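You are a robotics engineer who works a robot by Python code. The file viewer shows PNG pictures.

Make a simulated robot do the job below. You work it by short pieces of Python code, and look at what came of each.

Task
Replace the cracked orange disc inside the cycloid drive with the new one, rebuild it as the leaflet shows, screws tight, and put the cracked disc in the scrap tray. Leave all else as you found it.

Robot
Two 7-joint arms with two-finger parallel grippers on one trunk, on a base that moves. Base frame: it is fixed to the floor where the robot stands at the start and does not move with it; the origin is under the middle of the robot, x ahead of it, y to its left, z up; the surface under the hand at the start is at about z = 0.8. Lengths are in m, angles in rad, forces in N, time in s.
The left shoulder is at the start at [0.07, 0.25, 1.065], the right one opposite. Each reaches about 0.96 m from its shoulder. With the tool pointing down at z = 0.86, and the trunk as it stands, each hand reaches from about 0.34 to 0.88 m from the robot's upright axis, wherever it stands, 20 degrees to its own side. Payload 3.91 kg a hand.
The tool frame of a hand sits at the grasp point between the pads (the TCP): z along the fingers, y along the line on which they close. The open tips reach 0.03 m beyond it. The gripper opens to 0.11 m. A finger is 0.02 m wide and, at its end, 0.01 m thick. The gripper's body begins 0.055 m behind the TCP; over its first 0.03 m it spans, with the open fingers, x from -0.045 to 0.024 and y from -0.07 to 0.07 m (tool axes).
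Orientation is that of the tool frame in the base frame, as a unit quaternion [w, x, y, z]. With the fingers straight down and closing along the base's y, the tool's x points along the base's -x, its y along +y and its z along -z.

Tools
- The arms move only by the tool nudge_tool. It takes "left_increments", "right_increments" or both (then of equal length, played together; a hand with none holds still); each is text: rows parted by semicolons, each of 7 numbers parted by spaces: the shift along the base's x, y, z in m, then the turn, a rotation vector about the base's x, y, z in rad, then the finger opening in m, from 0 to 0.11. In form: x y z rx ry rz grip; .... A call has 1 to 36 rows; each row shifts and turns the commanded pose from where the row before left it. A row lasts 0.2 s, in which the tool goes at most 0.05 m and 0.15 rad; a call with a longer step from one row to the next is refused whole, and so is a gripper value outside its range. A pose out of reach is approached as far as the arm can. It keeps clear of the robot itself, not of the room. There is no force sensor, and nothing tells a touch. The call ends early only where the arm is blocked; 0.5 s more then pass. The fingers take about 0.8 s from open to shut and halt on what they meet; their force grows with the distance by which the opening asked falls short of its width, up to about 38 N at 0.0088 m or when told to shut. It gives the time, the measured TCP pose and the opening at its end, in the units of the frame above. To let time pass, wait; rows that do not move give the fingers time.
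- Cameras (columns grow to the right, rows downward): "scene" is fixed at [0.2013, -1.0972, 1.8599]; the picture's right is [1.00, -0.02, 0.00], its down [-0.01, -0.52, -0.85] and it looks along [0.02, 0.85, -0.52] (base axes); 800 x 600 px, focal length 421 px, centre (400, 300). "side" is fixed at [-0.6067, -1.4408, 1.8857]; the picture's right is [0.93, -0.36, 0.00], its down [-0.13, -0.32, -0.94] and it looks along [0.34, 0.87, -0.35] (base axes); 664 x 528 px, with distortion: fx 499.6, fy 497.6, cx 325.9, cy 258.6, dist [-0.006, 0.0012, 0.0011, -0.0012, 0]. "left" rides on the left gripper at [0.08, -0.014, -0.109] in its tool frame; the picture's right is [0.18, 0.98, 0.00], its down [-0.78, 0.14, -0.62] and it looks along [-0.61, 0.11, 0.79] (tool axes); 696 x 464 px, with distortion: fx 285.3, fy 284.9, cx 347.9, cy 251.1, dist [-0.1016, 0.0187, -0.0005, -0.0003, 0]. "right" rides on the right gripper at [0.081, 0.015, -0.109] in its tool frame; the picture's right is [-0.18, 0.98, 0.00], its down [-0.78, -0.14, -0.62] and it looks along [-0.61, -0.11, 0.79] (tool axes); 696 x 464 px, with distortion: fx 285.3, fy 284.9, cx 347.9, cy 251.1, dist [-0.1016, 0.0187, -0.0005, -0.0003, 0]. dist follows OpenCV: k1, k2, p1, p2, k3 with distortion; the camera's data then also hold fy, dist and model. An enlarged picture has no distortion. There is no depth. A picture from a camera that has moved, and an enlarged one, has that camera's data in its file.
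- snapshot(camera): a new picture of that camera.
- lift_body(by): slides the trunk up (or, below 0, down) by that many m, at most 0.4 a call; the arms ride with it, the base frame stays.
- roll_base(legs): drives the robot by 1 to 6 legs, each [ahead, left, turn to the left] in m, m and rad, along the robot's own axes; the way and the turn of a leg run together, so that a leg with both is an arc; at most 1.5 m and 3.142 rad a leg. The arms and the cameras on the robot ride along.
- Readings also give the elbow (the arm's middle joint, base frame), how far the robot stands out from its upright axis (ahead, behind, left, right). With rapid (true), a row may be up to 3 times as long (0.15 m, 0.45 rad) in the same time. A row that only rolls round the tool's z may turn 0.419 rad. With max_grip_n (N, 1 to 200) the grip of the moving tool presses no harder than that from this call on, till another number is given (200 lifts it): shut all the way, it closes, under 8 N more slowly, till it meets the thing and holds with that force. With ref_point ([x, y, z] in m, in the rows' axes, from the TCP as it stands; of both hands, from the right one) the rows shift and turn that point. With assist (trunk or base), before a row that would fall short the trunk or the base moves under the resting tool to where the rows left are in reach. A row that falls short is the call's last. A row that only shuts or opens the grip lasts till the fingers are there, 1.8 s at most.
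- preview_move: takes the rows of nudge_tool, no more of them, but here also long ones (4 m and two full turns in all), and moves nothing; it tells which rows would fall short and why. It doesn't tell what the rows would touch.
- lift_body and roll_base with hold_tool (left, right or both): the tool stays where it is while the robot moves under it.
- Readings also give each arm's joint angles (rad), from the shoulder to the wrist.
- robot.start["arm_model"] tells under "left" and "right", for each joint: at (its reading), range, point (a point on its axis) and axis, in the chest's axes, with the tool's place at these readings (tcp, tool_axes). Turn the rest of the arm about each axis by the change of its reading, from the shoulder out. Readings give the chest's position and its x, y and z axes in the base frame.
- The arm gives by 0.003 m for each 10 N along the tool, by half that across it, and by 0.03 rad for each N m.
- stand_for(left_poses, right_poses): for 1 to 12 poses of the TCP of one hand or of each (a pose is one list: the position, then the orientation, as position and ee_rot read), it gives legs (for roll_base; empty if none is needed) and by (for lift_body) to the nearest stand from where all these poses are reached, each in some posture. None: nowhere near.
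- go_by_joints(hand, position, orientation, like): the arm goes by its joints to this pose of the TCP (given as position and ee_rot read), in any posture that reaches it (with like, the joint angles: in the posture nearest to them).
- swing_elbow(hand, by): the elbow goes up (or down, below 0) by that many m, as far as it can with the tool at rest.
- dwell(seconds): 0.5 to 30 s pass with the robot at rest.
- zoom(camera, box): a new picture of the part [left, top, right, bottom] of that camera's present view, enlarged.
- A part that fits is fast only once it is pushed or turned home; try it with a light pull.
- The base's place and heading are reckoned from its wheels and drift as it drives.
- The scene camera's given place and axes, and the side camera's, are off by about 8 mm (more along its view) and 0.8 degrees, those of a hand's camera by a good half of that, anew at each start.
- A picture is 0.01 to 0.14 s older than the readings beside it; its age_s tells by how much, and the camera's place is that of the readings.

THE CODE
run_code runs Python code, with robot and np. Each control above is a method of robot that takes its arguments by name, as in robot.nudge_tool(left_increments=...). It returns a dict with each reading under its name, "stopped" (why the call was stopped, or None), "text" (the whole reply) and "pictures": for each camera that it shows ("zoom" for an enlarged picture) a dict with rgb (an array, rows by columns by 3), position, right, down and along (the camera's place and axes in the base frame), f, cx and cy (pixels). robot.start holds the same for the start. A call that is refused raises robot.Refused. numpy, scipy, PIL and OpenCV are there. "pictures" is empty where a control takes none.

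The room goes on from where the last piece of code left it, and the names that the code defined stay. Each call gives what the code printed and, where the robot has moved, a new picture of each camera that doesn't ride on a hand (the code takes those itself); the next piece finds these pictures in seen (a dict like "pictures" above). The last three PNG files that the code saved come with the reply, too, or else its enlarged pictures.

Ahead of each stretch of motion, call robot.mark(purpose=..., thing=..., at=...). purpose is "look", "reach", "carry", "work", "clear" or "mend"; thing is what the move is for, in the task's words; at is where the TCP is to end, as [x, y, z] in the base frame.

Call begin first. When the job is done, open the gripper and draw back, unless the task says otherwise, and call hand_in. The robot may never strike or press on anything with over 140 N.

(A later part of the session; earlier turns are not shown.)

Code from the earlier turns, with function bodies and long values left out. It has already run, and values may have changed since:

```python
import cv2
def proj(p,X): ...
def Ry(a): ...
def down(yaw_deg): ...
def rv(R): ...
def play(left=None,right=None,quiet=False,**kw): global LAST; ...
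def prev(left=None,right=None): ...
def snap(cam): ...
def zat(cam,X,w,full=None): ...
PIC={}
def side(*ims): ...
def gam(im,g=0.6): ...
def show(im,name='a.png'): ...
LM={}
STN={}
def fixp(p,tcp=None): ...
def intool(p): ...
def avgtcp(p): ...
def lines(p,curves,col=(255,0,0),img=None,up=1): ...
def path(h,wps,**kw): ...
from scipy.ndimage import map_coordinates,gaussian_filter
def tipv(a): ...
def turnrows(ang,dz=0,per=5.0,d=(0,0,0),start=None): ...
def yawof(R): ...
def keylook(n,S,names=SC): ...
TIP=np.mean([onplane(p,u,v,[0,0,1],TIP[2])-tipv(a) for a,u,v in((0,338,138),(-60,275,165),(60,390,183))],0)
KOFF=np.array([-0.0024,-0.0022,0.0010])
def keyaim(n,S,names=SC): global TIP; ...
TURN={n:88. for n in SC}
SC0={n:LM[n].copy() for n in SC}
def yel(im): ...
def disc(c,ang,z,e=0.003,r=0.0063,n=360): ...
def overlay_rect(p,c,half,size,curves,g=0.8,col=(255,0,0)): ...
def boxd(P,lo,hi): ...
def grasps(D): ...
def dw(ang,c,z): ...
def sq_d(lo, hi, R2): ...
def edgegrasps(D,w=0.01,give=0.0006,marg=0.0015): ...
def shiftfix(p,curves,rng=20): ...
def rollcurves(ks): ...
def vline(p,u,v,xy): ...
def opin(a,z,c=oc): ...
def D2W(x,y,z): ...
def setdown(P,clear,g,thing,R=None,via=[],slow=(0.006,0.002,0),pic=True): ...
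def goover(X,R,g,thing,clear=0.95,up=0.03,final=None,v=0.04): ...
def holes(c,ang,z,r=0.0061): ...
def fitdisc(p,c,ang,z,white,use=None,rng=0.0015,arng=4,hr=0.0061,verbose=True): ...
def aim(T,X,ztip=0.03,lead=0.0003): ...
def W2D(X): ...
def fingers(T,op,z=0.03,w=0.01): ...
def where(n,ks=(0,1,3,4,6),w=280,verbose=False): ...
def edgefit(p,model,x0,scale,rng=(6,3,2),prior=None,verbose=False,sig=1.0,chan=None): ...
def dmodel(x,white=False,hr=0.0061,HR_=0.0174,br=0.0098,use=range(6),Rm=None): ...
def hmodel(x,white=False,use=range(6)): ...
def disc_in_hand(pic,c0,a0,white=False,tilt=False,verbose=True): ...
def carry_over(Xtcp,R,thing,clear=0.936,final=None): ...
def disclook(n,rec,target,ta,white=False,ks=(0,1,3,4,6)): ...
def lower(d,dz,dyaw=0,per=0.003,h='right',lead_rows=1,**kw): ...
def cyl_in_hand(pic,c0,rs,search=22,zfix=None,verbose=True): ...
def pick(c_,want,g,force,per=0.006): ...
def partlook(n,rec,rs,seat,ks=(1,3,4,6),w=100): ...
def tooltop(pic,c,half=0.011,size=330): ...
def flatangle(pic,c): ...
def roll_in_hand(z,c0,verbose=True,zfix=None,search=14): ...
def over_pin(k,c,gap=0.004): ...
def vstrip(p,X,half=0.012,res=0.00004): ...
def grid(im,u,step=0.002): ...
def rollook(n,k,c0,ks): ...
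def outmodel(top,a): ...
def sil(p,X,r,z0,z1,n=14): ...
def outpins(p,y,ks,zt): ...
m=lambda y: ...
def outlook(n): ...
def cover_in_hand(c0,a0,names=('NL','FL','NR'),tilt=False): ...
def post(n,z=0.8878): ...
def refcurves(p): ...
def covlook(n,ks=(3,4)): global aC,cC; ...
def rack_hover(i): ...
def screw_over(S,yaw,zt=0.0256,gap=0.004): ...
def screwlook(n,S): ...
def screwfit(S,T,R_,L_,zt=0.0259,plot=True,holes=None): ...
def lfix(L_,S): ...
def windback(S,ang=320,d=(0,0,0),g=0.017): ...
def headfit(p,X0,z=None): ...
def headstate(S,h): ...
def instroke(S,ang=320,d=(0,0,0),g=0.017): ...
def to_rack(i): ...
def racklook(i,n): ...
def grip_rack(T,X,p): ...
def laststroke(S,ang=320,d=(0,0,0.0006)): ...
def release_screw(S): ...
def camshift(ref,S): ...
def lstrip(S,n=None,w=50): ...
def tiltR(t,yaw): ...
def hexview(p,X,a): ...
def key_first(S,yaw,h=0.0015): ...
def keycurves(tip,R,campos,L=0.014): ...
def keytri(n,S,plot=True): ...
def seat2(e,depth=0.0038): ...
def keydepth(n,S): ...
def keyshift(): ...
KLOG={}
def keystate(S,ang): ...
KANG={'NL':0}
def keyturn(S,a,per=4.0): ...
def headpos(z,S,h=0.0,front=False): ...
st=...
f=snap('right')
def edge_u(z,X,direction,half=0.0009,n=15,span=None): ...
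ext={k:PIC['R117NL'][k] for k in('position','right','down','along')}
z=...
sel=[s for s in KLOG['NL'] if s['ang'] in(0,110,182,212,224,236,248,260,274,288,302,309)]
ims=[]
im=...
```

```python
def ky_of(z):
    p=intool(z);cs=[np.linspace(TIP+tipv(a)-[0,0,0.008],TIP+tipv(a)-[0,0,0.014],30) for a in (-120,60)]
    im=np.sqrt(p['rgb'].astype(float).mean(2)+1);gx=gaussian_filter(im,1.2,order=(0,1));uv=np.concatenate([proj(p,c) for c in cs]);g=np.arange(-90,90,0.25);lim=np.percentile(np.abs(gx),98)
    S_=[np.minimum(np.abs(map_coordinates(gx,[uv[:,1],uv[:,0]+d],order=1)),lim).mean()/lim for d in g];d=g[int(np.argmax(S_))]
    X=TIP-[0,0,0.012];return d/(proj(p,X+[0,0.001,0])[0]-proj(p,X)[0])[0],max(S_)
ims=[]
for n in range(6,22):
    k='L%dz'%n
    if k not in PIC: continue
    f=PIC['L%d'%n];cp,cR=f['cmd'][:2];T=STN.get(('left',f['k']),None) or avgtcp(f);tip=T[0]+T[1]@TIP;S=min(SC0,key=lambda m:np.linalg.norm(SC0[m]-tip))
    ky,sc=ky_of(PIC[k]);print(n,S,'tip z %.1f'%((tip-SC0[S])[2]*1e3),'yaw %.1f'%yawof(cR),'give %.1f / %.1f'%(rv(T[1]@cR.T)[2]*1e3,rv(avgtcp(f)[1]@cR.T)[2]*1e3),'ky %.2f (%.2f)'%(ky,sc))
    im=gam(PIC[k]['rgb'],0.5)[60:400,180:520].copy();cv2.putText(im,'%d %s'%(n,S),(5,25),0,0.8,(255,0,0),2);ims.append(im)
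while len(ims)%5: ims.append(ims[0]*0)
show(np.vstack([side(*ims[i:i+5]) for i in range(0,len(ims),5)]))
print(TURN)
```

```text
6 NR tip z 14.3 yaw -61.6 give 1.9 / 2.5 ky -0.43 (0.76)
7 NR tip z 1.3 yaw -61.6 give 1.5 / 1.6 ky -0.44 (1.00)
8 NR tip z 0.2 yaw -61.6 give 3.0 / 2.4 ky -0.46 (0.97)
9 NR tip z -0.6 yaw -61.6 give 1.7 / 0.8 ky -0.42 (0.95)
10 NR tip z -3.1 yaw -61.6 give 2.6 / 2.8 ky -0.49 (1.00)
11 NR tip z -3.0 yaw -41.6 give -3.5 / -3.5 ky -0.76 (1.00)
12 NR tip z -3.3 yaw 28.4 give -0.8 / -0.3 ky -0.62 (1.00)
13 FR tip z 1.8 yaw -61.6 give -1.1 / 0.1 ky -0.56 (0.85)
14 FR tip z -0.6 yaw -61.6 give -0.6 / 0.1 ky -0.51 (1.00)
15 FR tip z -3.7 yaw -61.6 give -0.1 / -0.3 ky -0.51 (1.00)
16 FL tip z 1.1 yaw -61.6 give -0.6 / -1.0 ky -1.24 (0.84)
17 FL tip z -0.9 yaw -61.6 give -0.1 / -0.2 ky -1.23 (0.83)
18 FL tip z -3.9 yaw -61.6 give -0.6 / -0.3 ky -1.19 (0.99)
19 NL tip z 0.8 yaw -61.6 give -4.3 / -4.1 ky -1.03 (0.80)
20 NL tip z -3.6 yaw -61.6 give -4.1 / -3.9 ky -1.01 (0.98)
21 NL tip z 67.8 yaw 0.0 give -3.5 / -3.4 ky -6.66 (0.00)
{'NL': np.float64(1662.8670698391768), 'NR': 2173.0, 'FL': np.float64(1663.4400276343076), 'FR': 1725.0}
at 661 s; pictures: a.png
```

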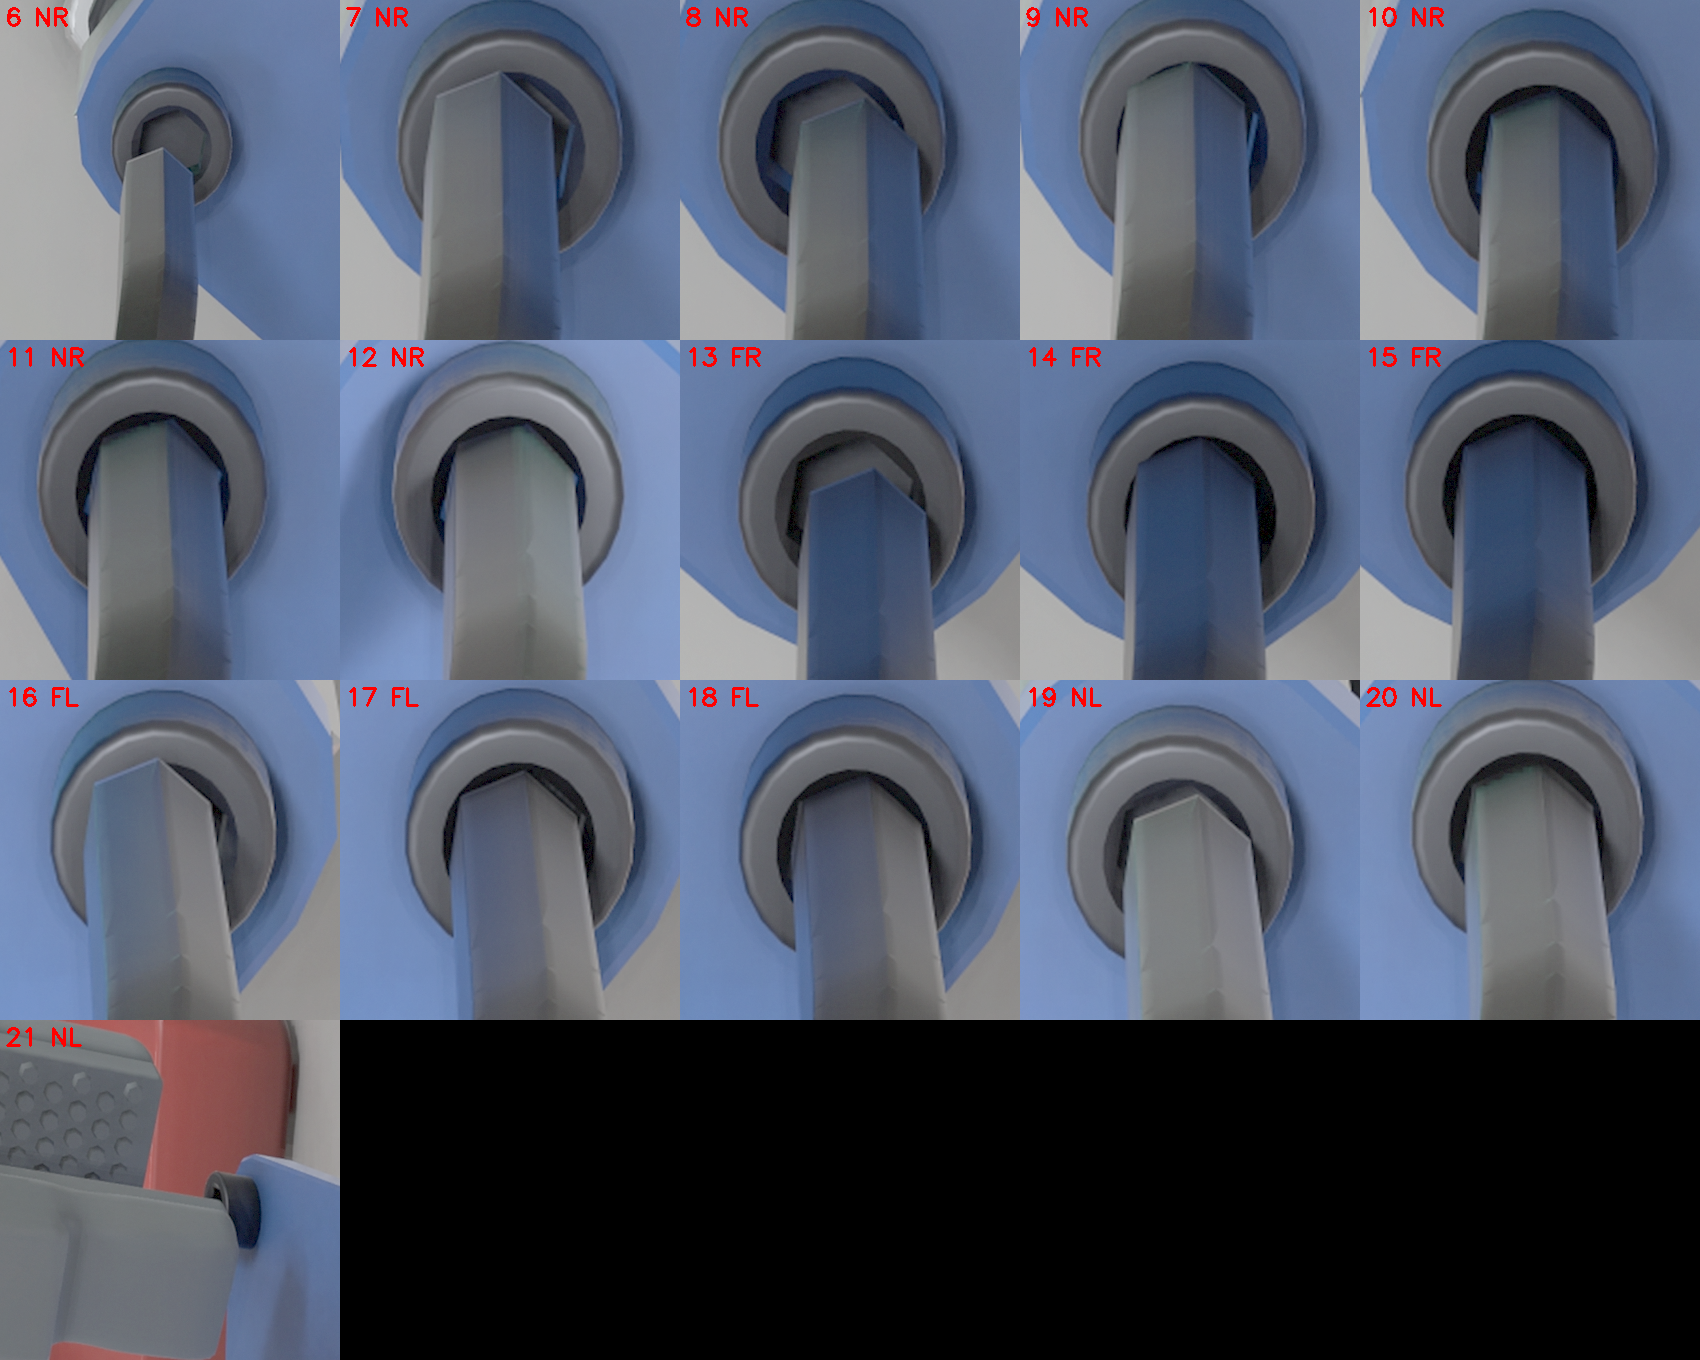

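```python
ims=[]
for S in ('NR','FR','FL','NL'):
    z0=fixp(PIC['R6'+S]);ext={k:z0[k] for k in('position','right','down','along')};pr=[]
    for n in ('6','16'):
        z=dict(PIC['R'+n+S],**ext);a,s1,u=vstrip(z,SC0[S]-[0,0,0.007],half=0.012,res=0.00004);pr.append(np.sqrt(a.astype(np.float32).mean(2)));ims.append(gam(a,0.5)[::2,::2])
    def reg(y0,y1,x0,x1):
        G=[np.hypot(gaussian_filter(p,2,order=(0,1)),gaussian_filter(p,2,order=(1,0))).astype(np.float32) for p in pr]
        r=cv2.matchTemplate(G[1][max(y0-20,0):y1+20,x0-20:x1+20],G[0][y0:y1,x0:x1],cv2.TM_CCOEFF_NORMED);i,j=np.unravel_index(r.argmax(),r.shape)
        dy=0.5*(r[i-1,j]-r[i+1,j])/(r[i-1,j]-2*r[i,j]+r[i+1,j]) if 0<i<r.shape[0]-1 else 0
        return -(i+dy-min(20,y0))*0.04,(j-20)*0.04,r.max()
    if S in('NR','FR'):
        h=reg(40,200,160,440);cv=reg(370,570,40,560);print(S,'head',np.round(h,2),'cover',np.round(cv,2),'rise %.2f'%(h[0]-cv[0]))
show(np.vstack([side(*ims[0::2]),side(*ims[1::2])]))
```

```text
NR head [ 0.35 -0.04  0.79] cover [ 0.18 -0.04  0.99] rise 0.16
FR head [0.34 0.   0.71] cover [0.15 0.   0.43] rise 0.19
at 661 s; pictures: a.png
```

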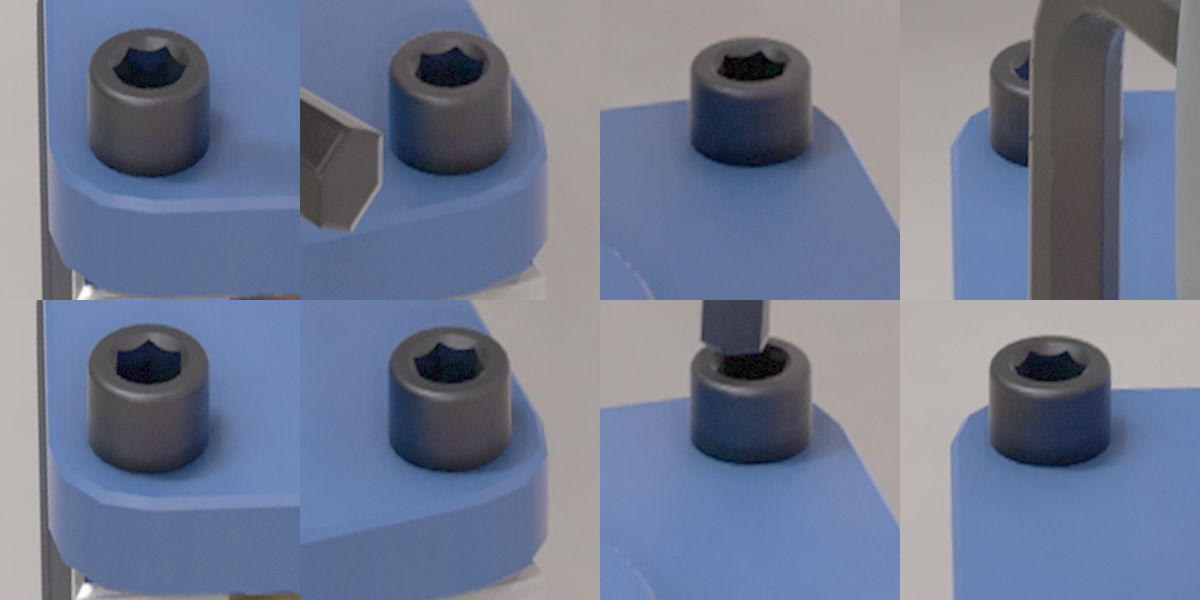

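```python
YAWL=-200.0
def key_go(S,yaw,h=0.0016,lift=0.022):
    global YAWL
    back=turnrows(4,0,2);c=dict(p=back[-1][0],R=back[-1][1]);y0=YAWL+4
    t0=c['p']+c['R']@TIP;t1=np.array(LM[S])+[0,0,h]-KOFF;top=t1[2]+lift;f=lambda t:down(y0+(yaw-y0)*t)
    s=path('left',[(t0+[0,0,0.007],None,0)],v=0.0035,ease=False,start=(t0,c['R'],0))
    A=np.array([t0[0],t0[1],top]);B=np.array([t1[0],t1[1],top])
    s+=path('left',[(A,f(0.08),0),((A+B)/2,f(0.5),0),(B,f(0.92),0),(t1+[0,0,0.007],f(1),0)],v=0.02,w=0.145,start=s[-1],blend=0.008)
    s+=[(t1+[0,0,0.003],f(1),0),(t1,f(1),0)]
    s=back+[(p-S_@TIP,S_,0) for p,S_,g in s];return s
def keyrun(S,yaw):
    global YAWL
    s=key_go(S,yaw);robot.mark(purpose='clear',thing='screw',at=list(s[3][0]));
    robot.mark(purpose='reach',thing='screw',at=list(s[-1][0]));play(left=s);YAWL=yaw
KOFF=np.array([-0.0028,-0.0021,0.0010]);LM['NL']=SC0['NL'].copy()
for S in('FL','FR','NR'): LM[S]=SC0[S]+[0,0,0.00055]
s=key_go('FR',45.5);print(len(s))
sw=turnrows(-260,per=40,start=s[-1]);r=prev(left=s[3::3]+[s[-1]]+sw)
```

```text
38
every row is in reach
at 661 s; pictures: scene, side
```

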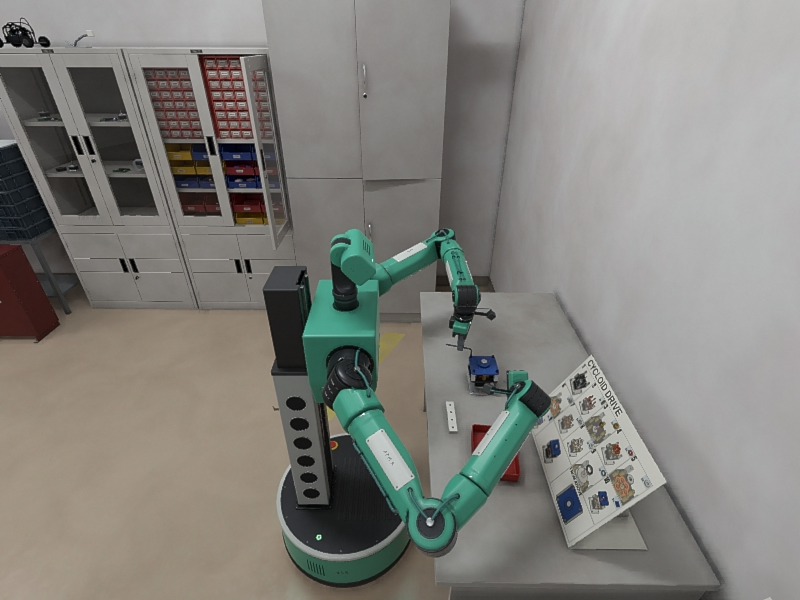

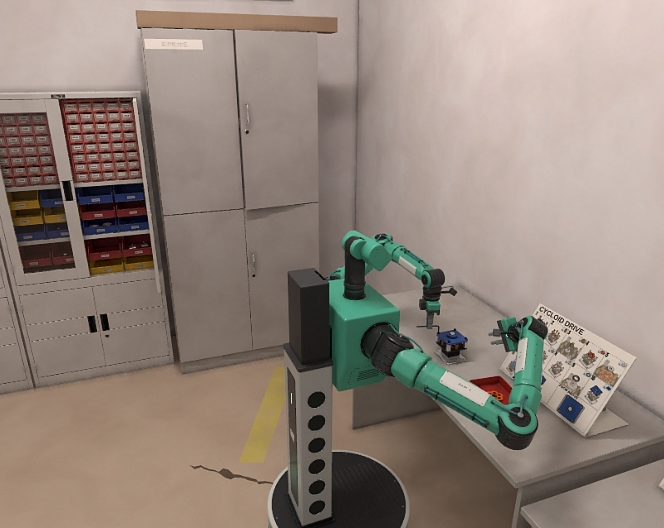

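```python
keyrun('FR',45.5)
e=keyaim('120','FR');e=keytri('120','FR')
```

```text
left t=669.4 pos [0.5751 0.0266 0.955 ] err mm [-3.9 -1.6  0.7] rot mrad [-1.  2. -2.] open 0.0037 q [2.187, 0.227, -2.182, 1.641, 2.194, -1.157, 1.881]
tip moved [-0.   -0.26  0.  ] 0.84
tip-socket mm [-0.73 -0.13  2.1 ] true-cmd [-3.72 -2.05  1.5 ] rot [ 0.4  4.1 -2.4] yaw 45.4
L [ 3.  -3.5] 0.9 [-4.5  4.5] 0.77 | R [-2.   3.5] 0.76 [2.5 0.5] 0.97 | tip-socket [-0.54 -0.13  2.33] res [ 0.9 -0.3  0.1  1.8]
at 669 s; pictures: scene, side, a.png
```

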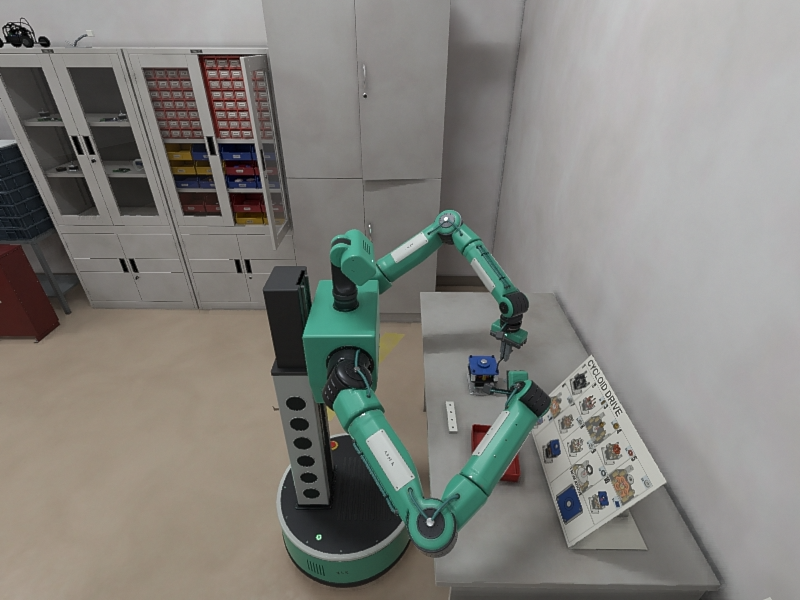

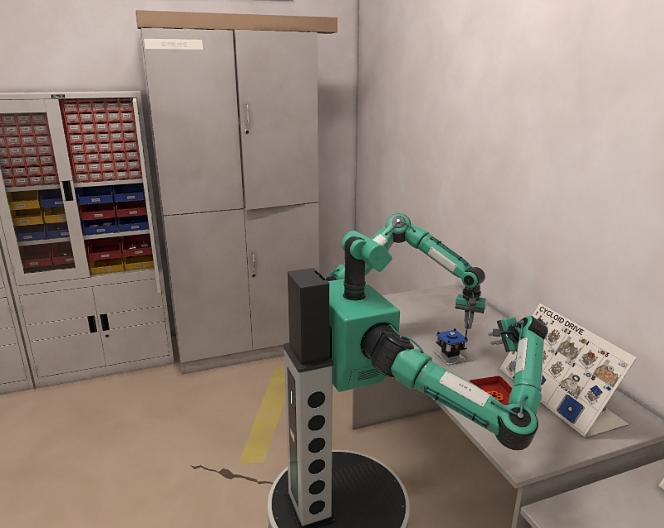

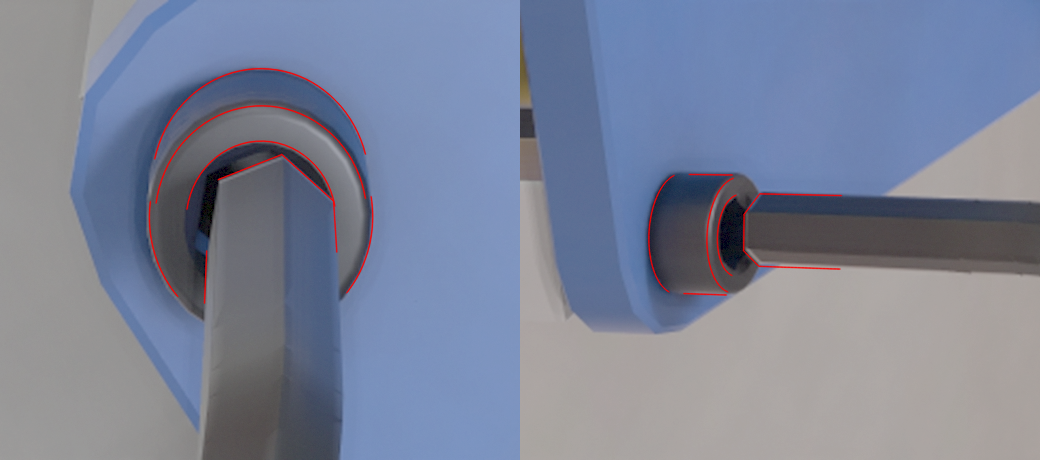

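```python
seat2(e);e2=keylook('121','FR')
```

```text
left t=670.8 pos [0.5757 0.026  0.9511] err mm [-3.7 -2.3  3. ] rot mrad [-1.  2. -2.] open 0.0037 q [2.178, 0.227, -2.185, 1.642, 2.185, -1.15, 1.885]
tip-socket mm [-0.06 -0.03 -3.74] true-cmd [-3.43 -2.01  1.79] rot [ 0.2  4.3 -2.4] yaw 45.4
at 671 s; pictures: scene, side, a.png
```

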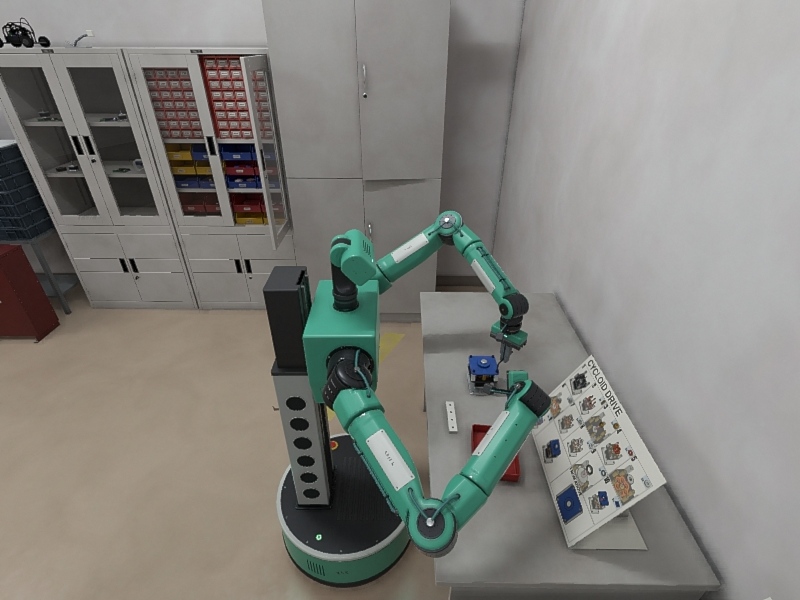

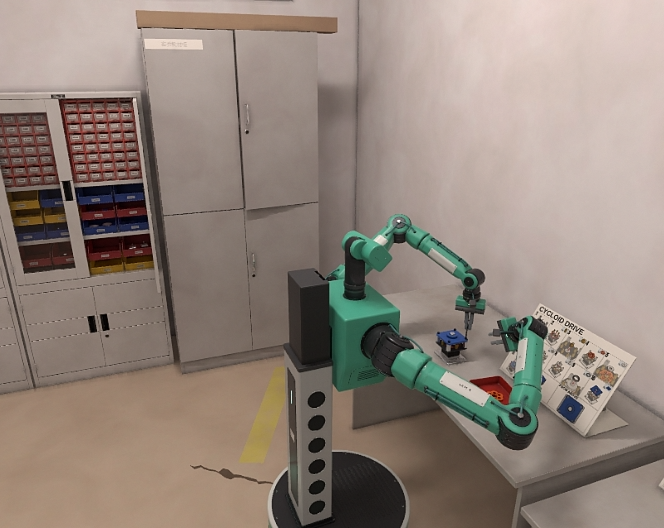

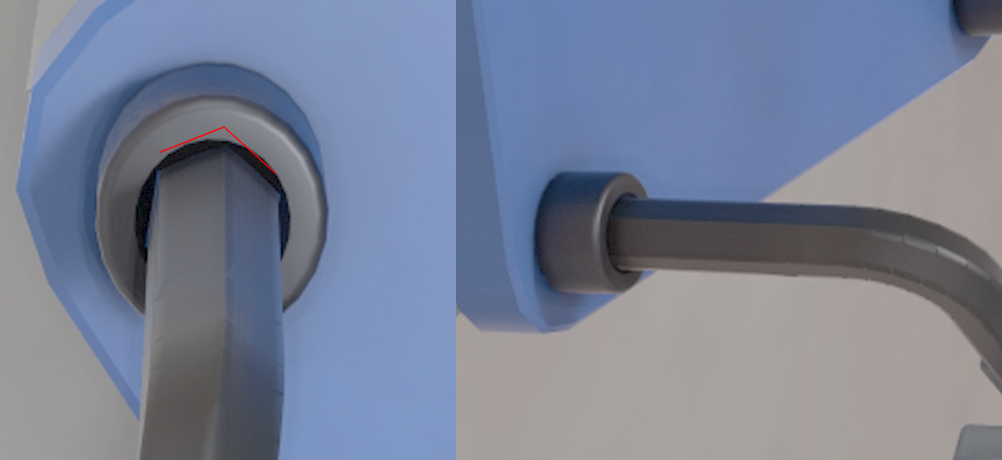

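```python
def tighten(S,first=165,steps=(22,16,16,16,14)):
    global YAWL
    KANG[S]=0;s0=keystate(S,0);robot.mark(purpose='work',thing='screw',at=list(turnrows(-250)[-1][0]))
    t=turnrows(-4,0,4);t+=turnrows(-(first-4),-first/360*0.001,7.5,start=t[-1]);play(left=t,quiet=True);KANG[S]=first;YAWL-=first;st=keystate(S,first)
    for a in steps:
        if st['ky']-s0['ky']<-1.1 or st['g']>0.0044: break
        play(left=turnrows(-a,-0.00003,5.5),quiet=True);KANG[S]+=a;YAWL-=a;st=keystate(S,KANG[S])
    return st
def lagview(S):
    ims=[]
    for s in KLOG[S]:
        u0=int(round(348+s['ky']*24));im=s['p']['rgb'][70:220,u0-75:u0+85].astype(float);im=(np.clip(im/np.percentile(im,90),0,1)**0.6*255).astype(np.uint8)
        im=cv2.resize(im,None,fx=2.2,fy=2.2,interpolation=cv2.INTER_CUBIC);cv2.putText(im,str(s['ang']),(5,25),0,0.8,(255,0,0),2);ims.append(im)
    while len(ims)%4: ims.append(ims[0]*0)
    show(np.vstack([side(*ims[i:i+4]) for i in range(0,len(ims),4)]))
def heights(n):
    f=snap('right');out={}
    for S in ('NL','FL','NR','FR'):
        z=PIC['R'+n+S]=fixp(zat('right',LM[S]-[0,0,0.003],45,fixp(f)));y,im=headpos(dict(z,**EXT),S,0.0002,front=True);out[S]=round(float(y[1]),2)
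    print('heights',out)
EXT={k:PIC['R117NL'][k] for k in('position','right','down','along')}
heights('121')
st=tighten('FR');heights('122');lagview('FR')
```

```text
heights {'NL': -0.27, 'FL': 0.37, 'NR': 0.34, 'FR': 0.21}
FR turned   0 yaw   45.5 | key y -0.05 mm | give -2.4 mrad | dp tool [ 0.1 -0.2 -0.7] | open 0.0037 q7 1.89
FR turned 165 yaw -119.5 | key y -0.63 mm | give -8.0 mrad | dp tool [-0.4  0.3 -0.5] | open 0.0037 q7 -0.70
FR turned 187 yaw -141.5 | key y -0.42 mm | give -6.9 mrad | dp tool [-0.   0.2 -1.5] | open 0.0037 q7 -1.04
FR turned 203 yaw -157.5 | key y -0.19 mm | give -1.6 mrad | dp tool [-0.7 -0.7 -1.6] | open 0.0037 q7 -1.31
FR turned 219 yaw -173.5 | key y -0.12 mm | give -0.3 mrad | dp tool [ 0.4 -0.  -1.9] | open 0.0037 q7 -1.58
FR turned 235 yaw  170.5 | key y -0.02 mm | give -2.0 mrad | dp tool [-0.3 -0.2 -0.6] | open 0.0037 q7 -1.86
FR turned 249 yaw  156.5 | key y -0.12 mm | give +4.0 mrad | dp tool [-0.8  1.1 -1.3] | open 0.0037 q7 -2.11
heights {'NL': -0.28, 'FL': 0.39, 'NR': 0.35, 'FR': -0.3}
at 681 s; pictures: scene, side, a.png
```

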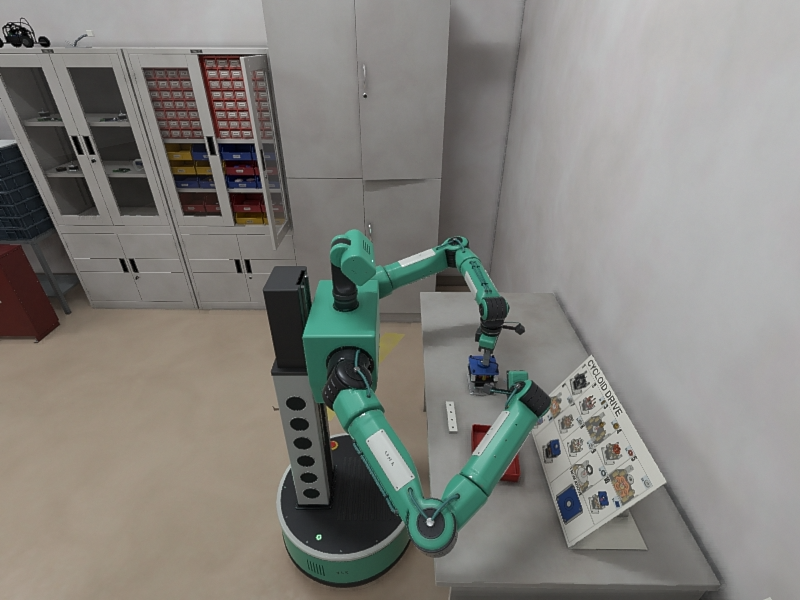

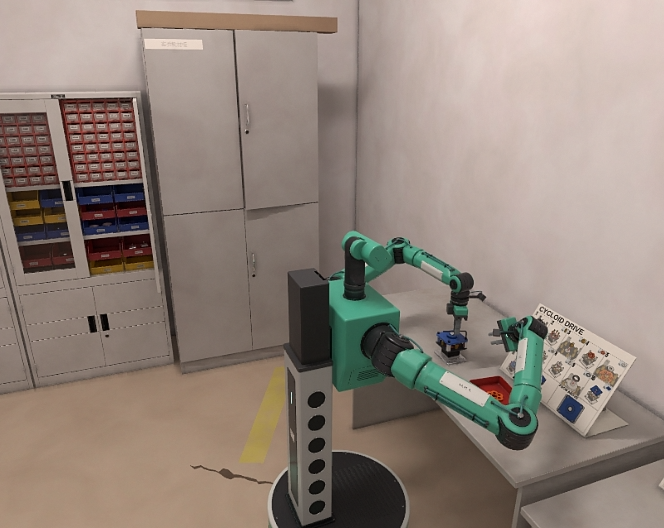

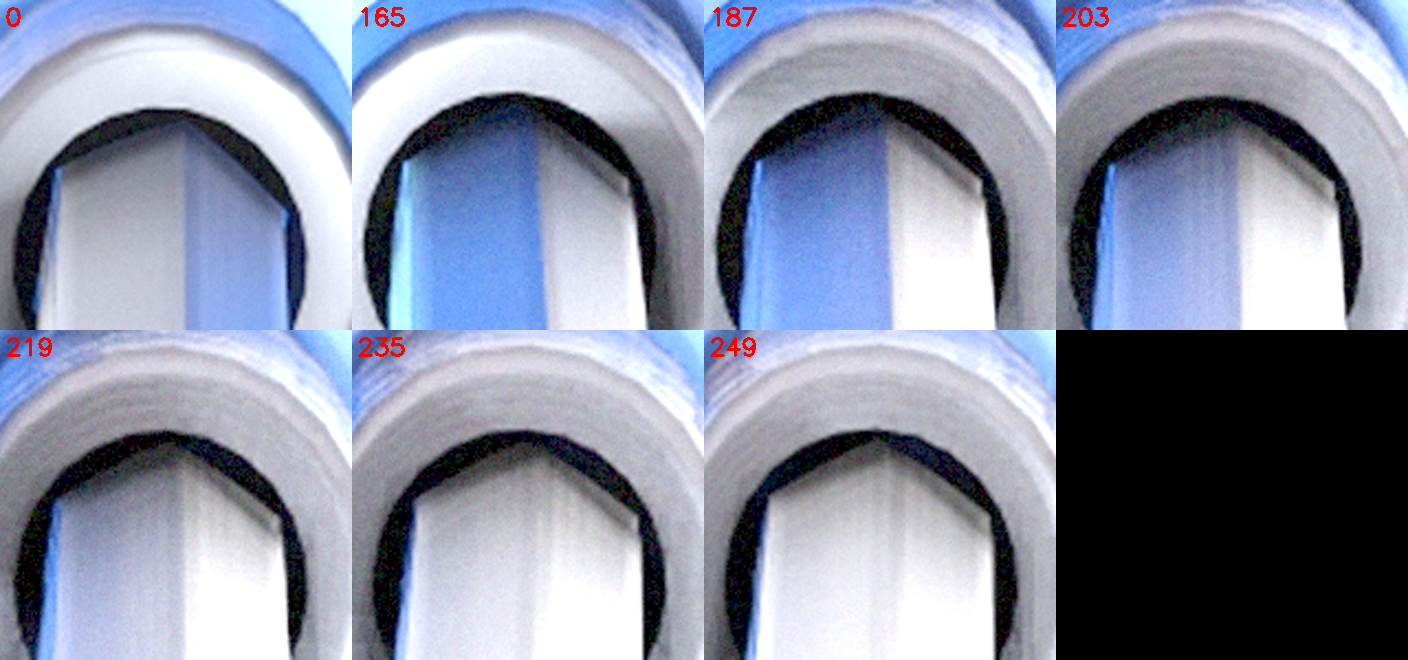

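```python
def cmp_height(S,n0='6',show_=True):
    f=fixp(snap('right'));z1=fixp(zat('right',LM[S]-[0,0,0.006],60,f));z0=fixp(PIC['R'+n0+S]);pr=[];ims=[]
    for z in (z0,z1):
        a,s1,u=vstrip(z,SC0[S]-[0,0,0.013],half=0.018,res=0.00004);pr.append(np.sqrt(a.astype(np.float32).mean(2)));ims.append(gam(a,0.5))
    G=[np.hypot(gaussian_filter(p,2,order=(0,1)),gaussian_filter(p,2,order=(1,0))).astype(np.float32) for p in pr]
    def reg(y0,y1,x0,x1,m=35):
        r=cv2.matchTemplate(G[1][y0-m:y1+m,x0-m:x1+m],G[0][y0:y1,x0:x1],cv2.TM_CCOEFF_NORMED);i,j=np.unravel_index(r.argmax(),r.shape)
        dy=0.5*(r[i-1,j]-r[i+1,j])/(r[i-1,j]-2*r[i,j]+r[i+1,j]) if 0<i<r.shape[0]-1 else 0
        for k,im in enumerate(ims): cv2.rectangle(im,(x0+k*(j-m),y0+k*(i-m)),(x1+k*(j-m),y1+k*(i-m)),(255,0,0),1)
        return np.round([-(i+dy-m)*0.04,(j-m)*0.04,r.max()],2)
    ims=[np.ascontiguousarray(i) for i in ims];return reg,ims
reg,ims=cmp_height('FR')
print('head',reg(150,250,315,585),'head bottom',reg(270,345,315,585),'cover',reg(380,480,200,680),'post',reg(575,800,250,700))
show(side(*ims))
```

```text
head [-0.89  0.28  0.68] head bottom [-0.    0.28  0.84] cover [-0.29  0.76  0.28] post [-0.41  0.28  0.91]
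at 681 s; pictures: a.png
```

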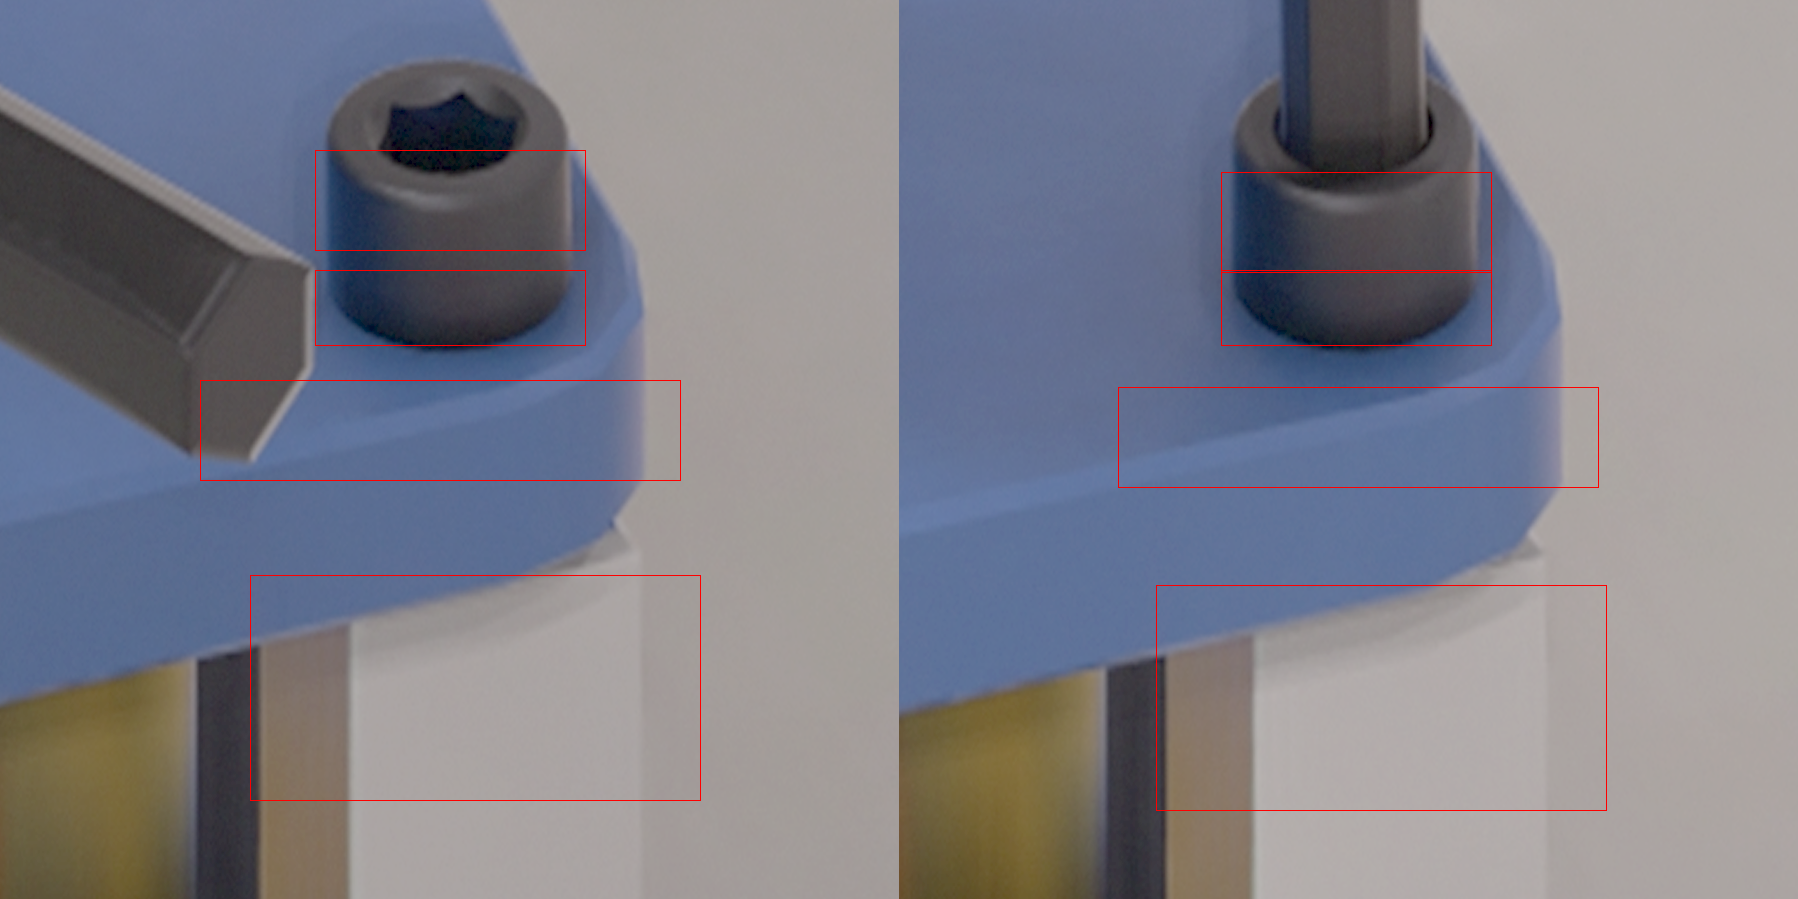

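```python
LM['FR']=SC0['FR'].copy();KOFF=np.array([-0.0033,-0.0021,0.0013]);print(YAWL)
keyrun('FL',72.5)
e=keyaim('123','FL');e=keytri('123','FL')
```

```text
-203.5
left t=690.2 pos [0.5627 0.1136 0.9549] err mm [-2.7 -2.3  1. ] rot mrad [ 0.  3. -6.] open 0.0037 q [2.189, 0.457, -2.169, 1.789, 2.079, -1.208, 2.327]
tip moved [ 0.28 -0.27  0.  ] 0.91
tip-socket mm [-0.05 -0.68  1.55] true-cmd [-3.52 -2.43  1.25] rot [ 0.3  3.2 -5.9] yaw 72.2
L [5. 0.] 0.76 [-4.5  0.5] 0.96 | R [-4.   5.5] 0.78 [7.5 1.5] 0.97 | tip-socket [ 0.11 -0.9   2.45] res [ 0.3  0.1 -0.   0.7]
at 690 s; pictures: scene, side, a.png
```

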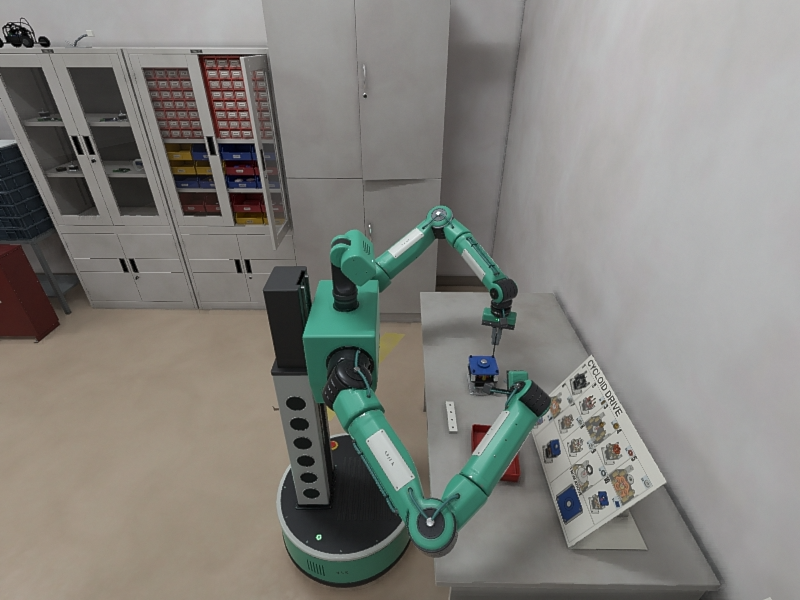

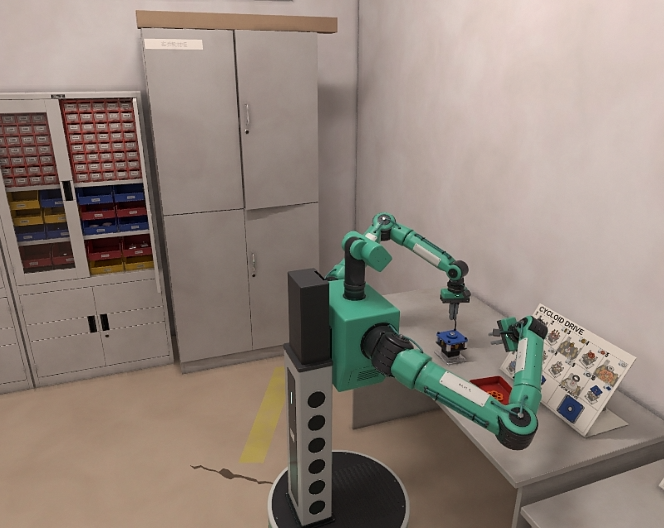

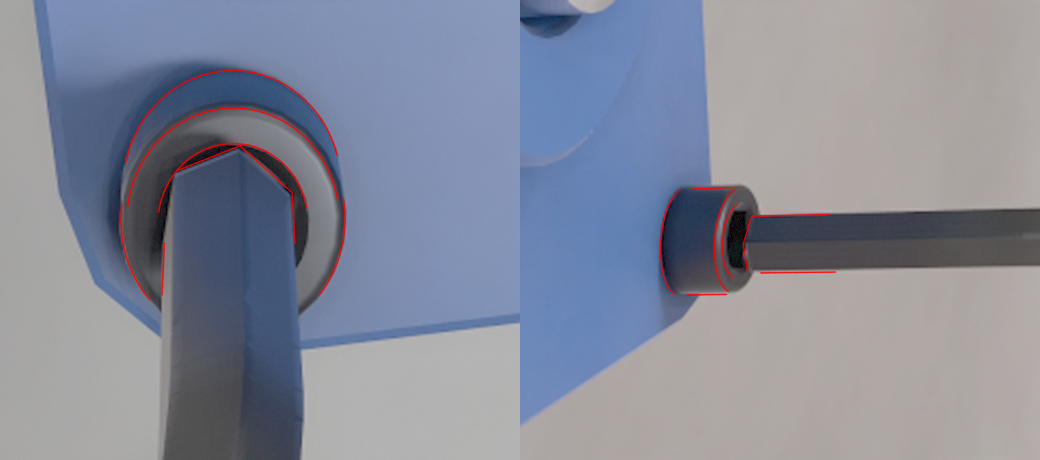

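```python
e=np.array([0.0,-0.0008,0.0022]);seat2(e);e2=keylook('124','FL')
```

```text
left t=691.4 pos [0.5623 0.115  0.9498] err mm [-3.1 -1.5  1.9] rot mrad [-4.  5. -6.] open 0.0037 q [2.182, 0.461, -2.173, 1.792, 2.072, -1.199, 2.327]
tip-socket mm [ 0.03  0.02 -3.28] true-cmd [-3.44 -2.38  2.42] rot [-4.1  5.4 -6.5] yaw 72.1
at 691 s; pictures: scene, side, a.png
```

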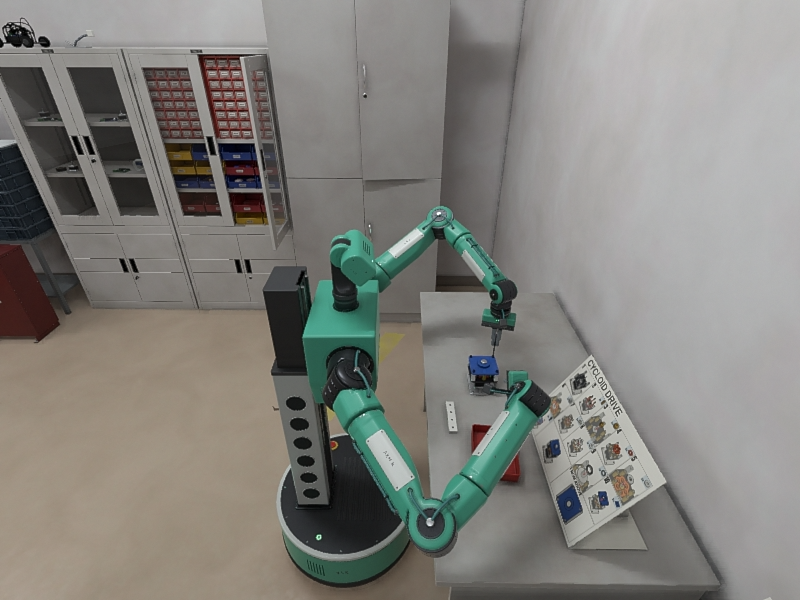

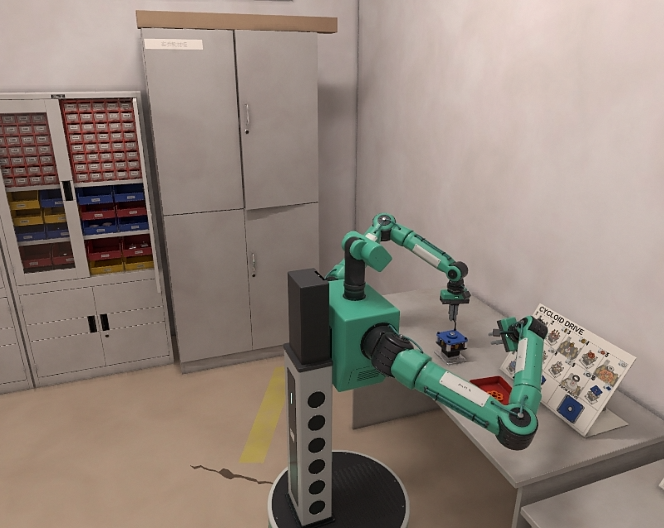

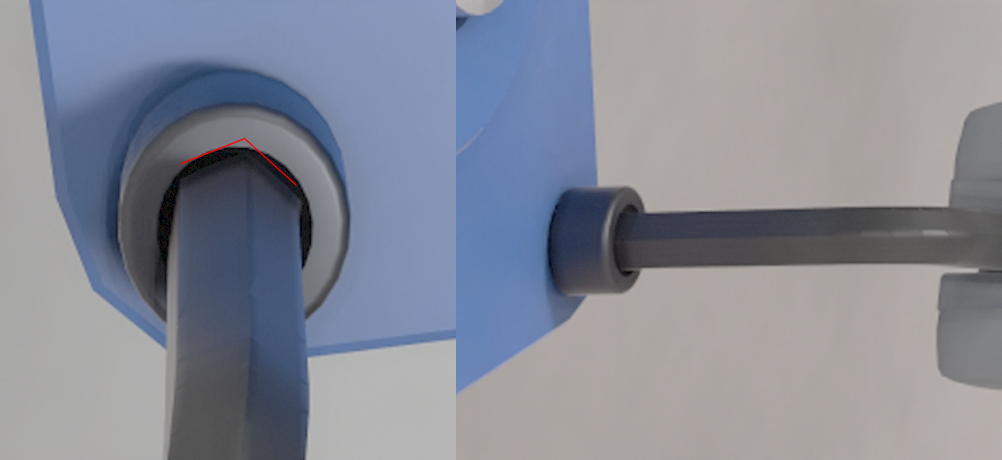

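```python
def tighten(S,first=190,steps=(26,26,26)):
    global YAWL
    KANG[S]=0;s0=keystate(S,0);heights('t');robot.mark(purpose='work',thing='screw',at=list(turnrows(-first-sum(steps))[-1][0]))
    t=turnrows(-4,0,4);t+=turnrows(-(first-4),-first/360*0.0008,7.5,start=t[-1]);play(left=t,quiet=True);KANG[S]=first;YAWL-=first;st=keystate(S,first);heights('t')
    for a in steps:
        if st['ky']-s0['ky']<-1.3 or st['g']>0.0044 or st['rz']>14: break
        play(left=turnrows(-a,0,5.5),quiet=True);KANG[S]+=a;YAWL-=a;st=keystate(S,KANG[S]);heights('t')
    return st
st=tighten('FL');lagview('FL')
```

```text
FL turned   0 yaw   72.5 | key y +0.02 mm | give -6.3 mrad | dp tool [-0.1  0.  -1. ] | open 0.0037 q7 2.33
heights {'NL': -0.3, 'FL': 0.32, 'NR': 0.33, 'FR': -0.2}
FL turned 190 yaw -117.5 | key y -0.31 mm | give -1.4 mrad | dp tool [ 0.6  0.4 -0.7] | open 0.0037 q7 -0.71
heights {'NL': -0.31, 'FL': -3.05, 'NR': 0.37, 'FR': -0.18}
FL turned 216 yaw -143.5 | key y -0.30 mm | give -3.8 mrad | dp tool [-0.3 -0.1 -0.1] | open 0.0037 q7 -1.13
heights {'NL': -0.45, 'FL': -0.45, 'NR': 0.19, 'FR': -0.44}
FL turned 242 yaw -169.5 | key y -0.07 mm | give -3.4 mrad | dp tool [ 0.6 -0.3 -1.5] | open 0.0037 q7 -1.59
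heights {'NL': -0.23, 'FL': -0.16, 'NR': 0.41, 'FR': -0.18}
FL turned 268 yaw  164.5 | key y -0.20 mm | give +1.6 mrad | dp tool [ 0.3  0.3 -1.7] | open 0.0037 q7 -2.06
heights {'NL': -0.77, 'FL': -0.74, 'NR': -0.13, 'FR': -0.7}
at 701 s; pictures: scene, side, a.png
```

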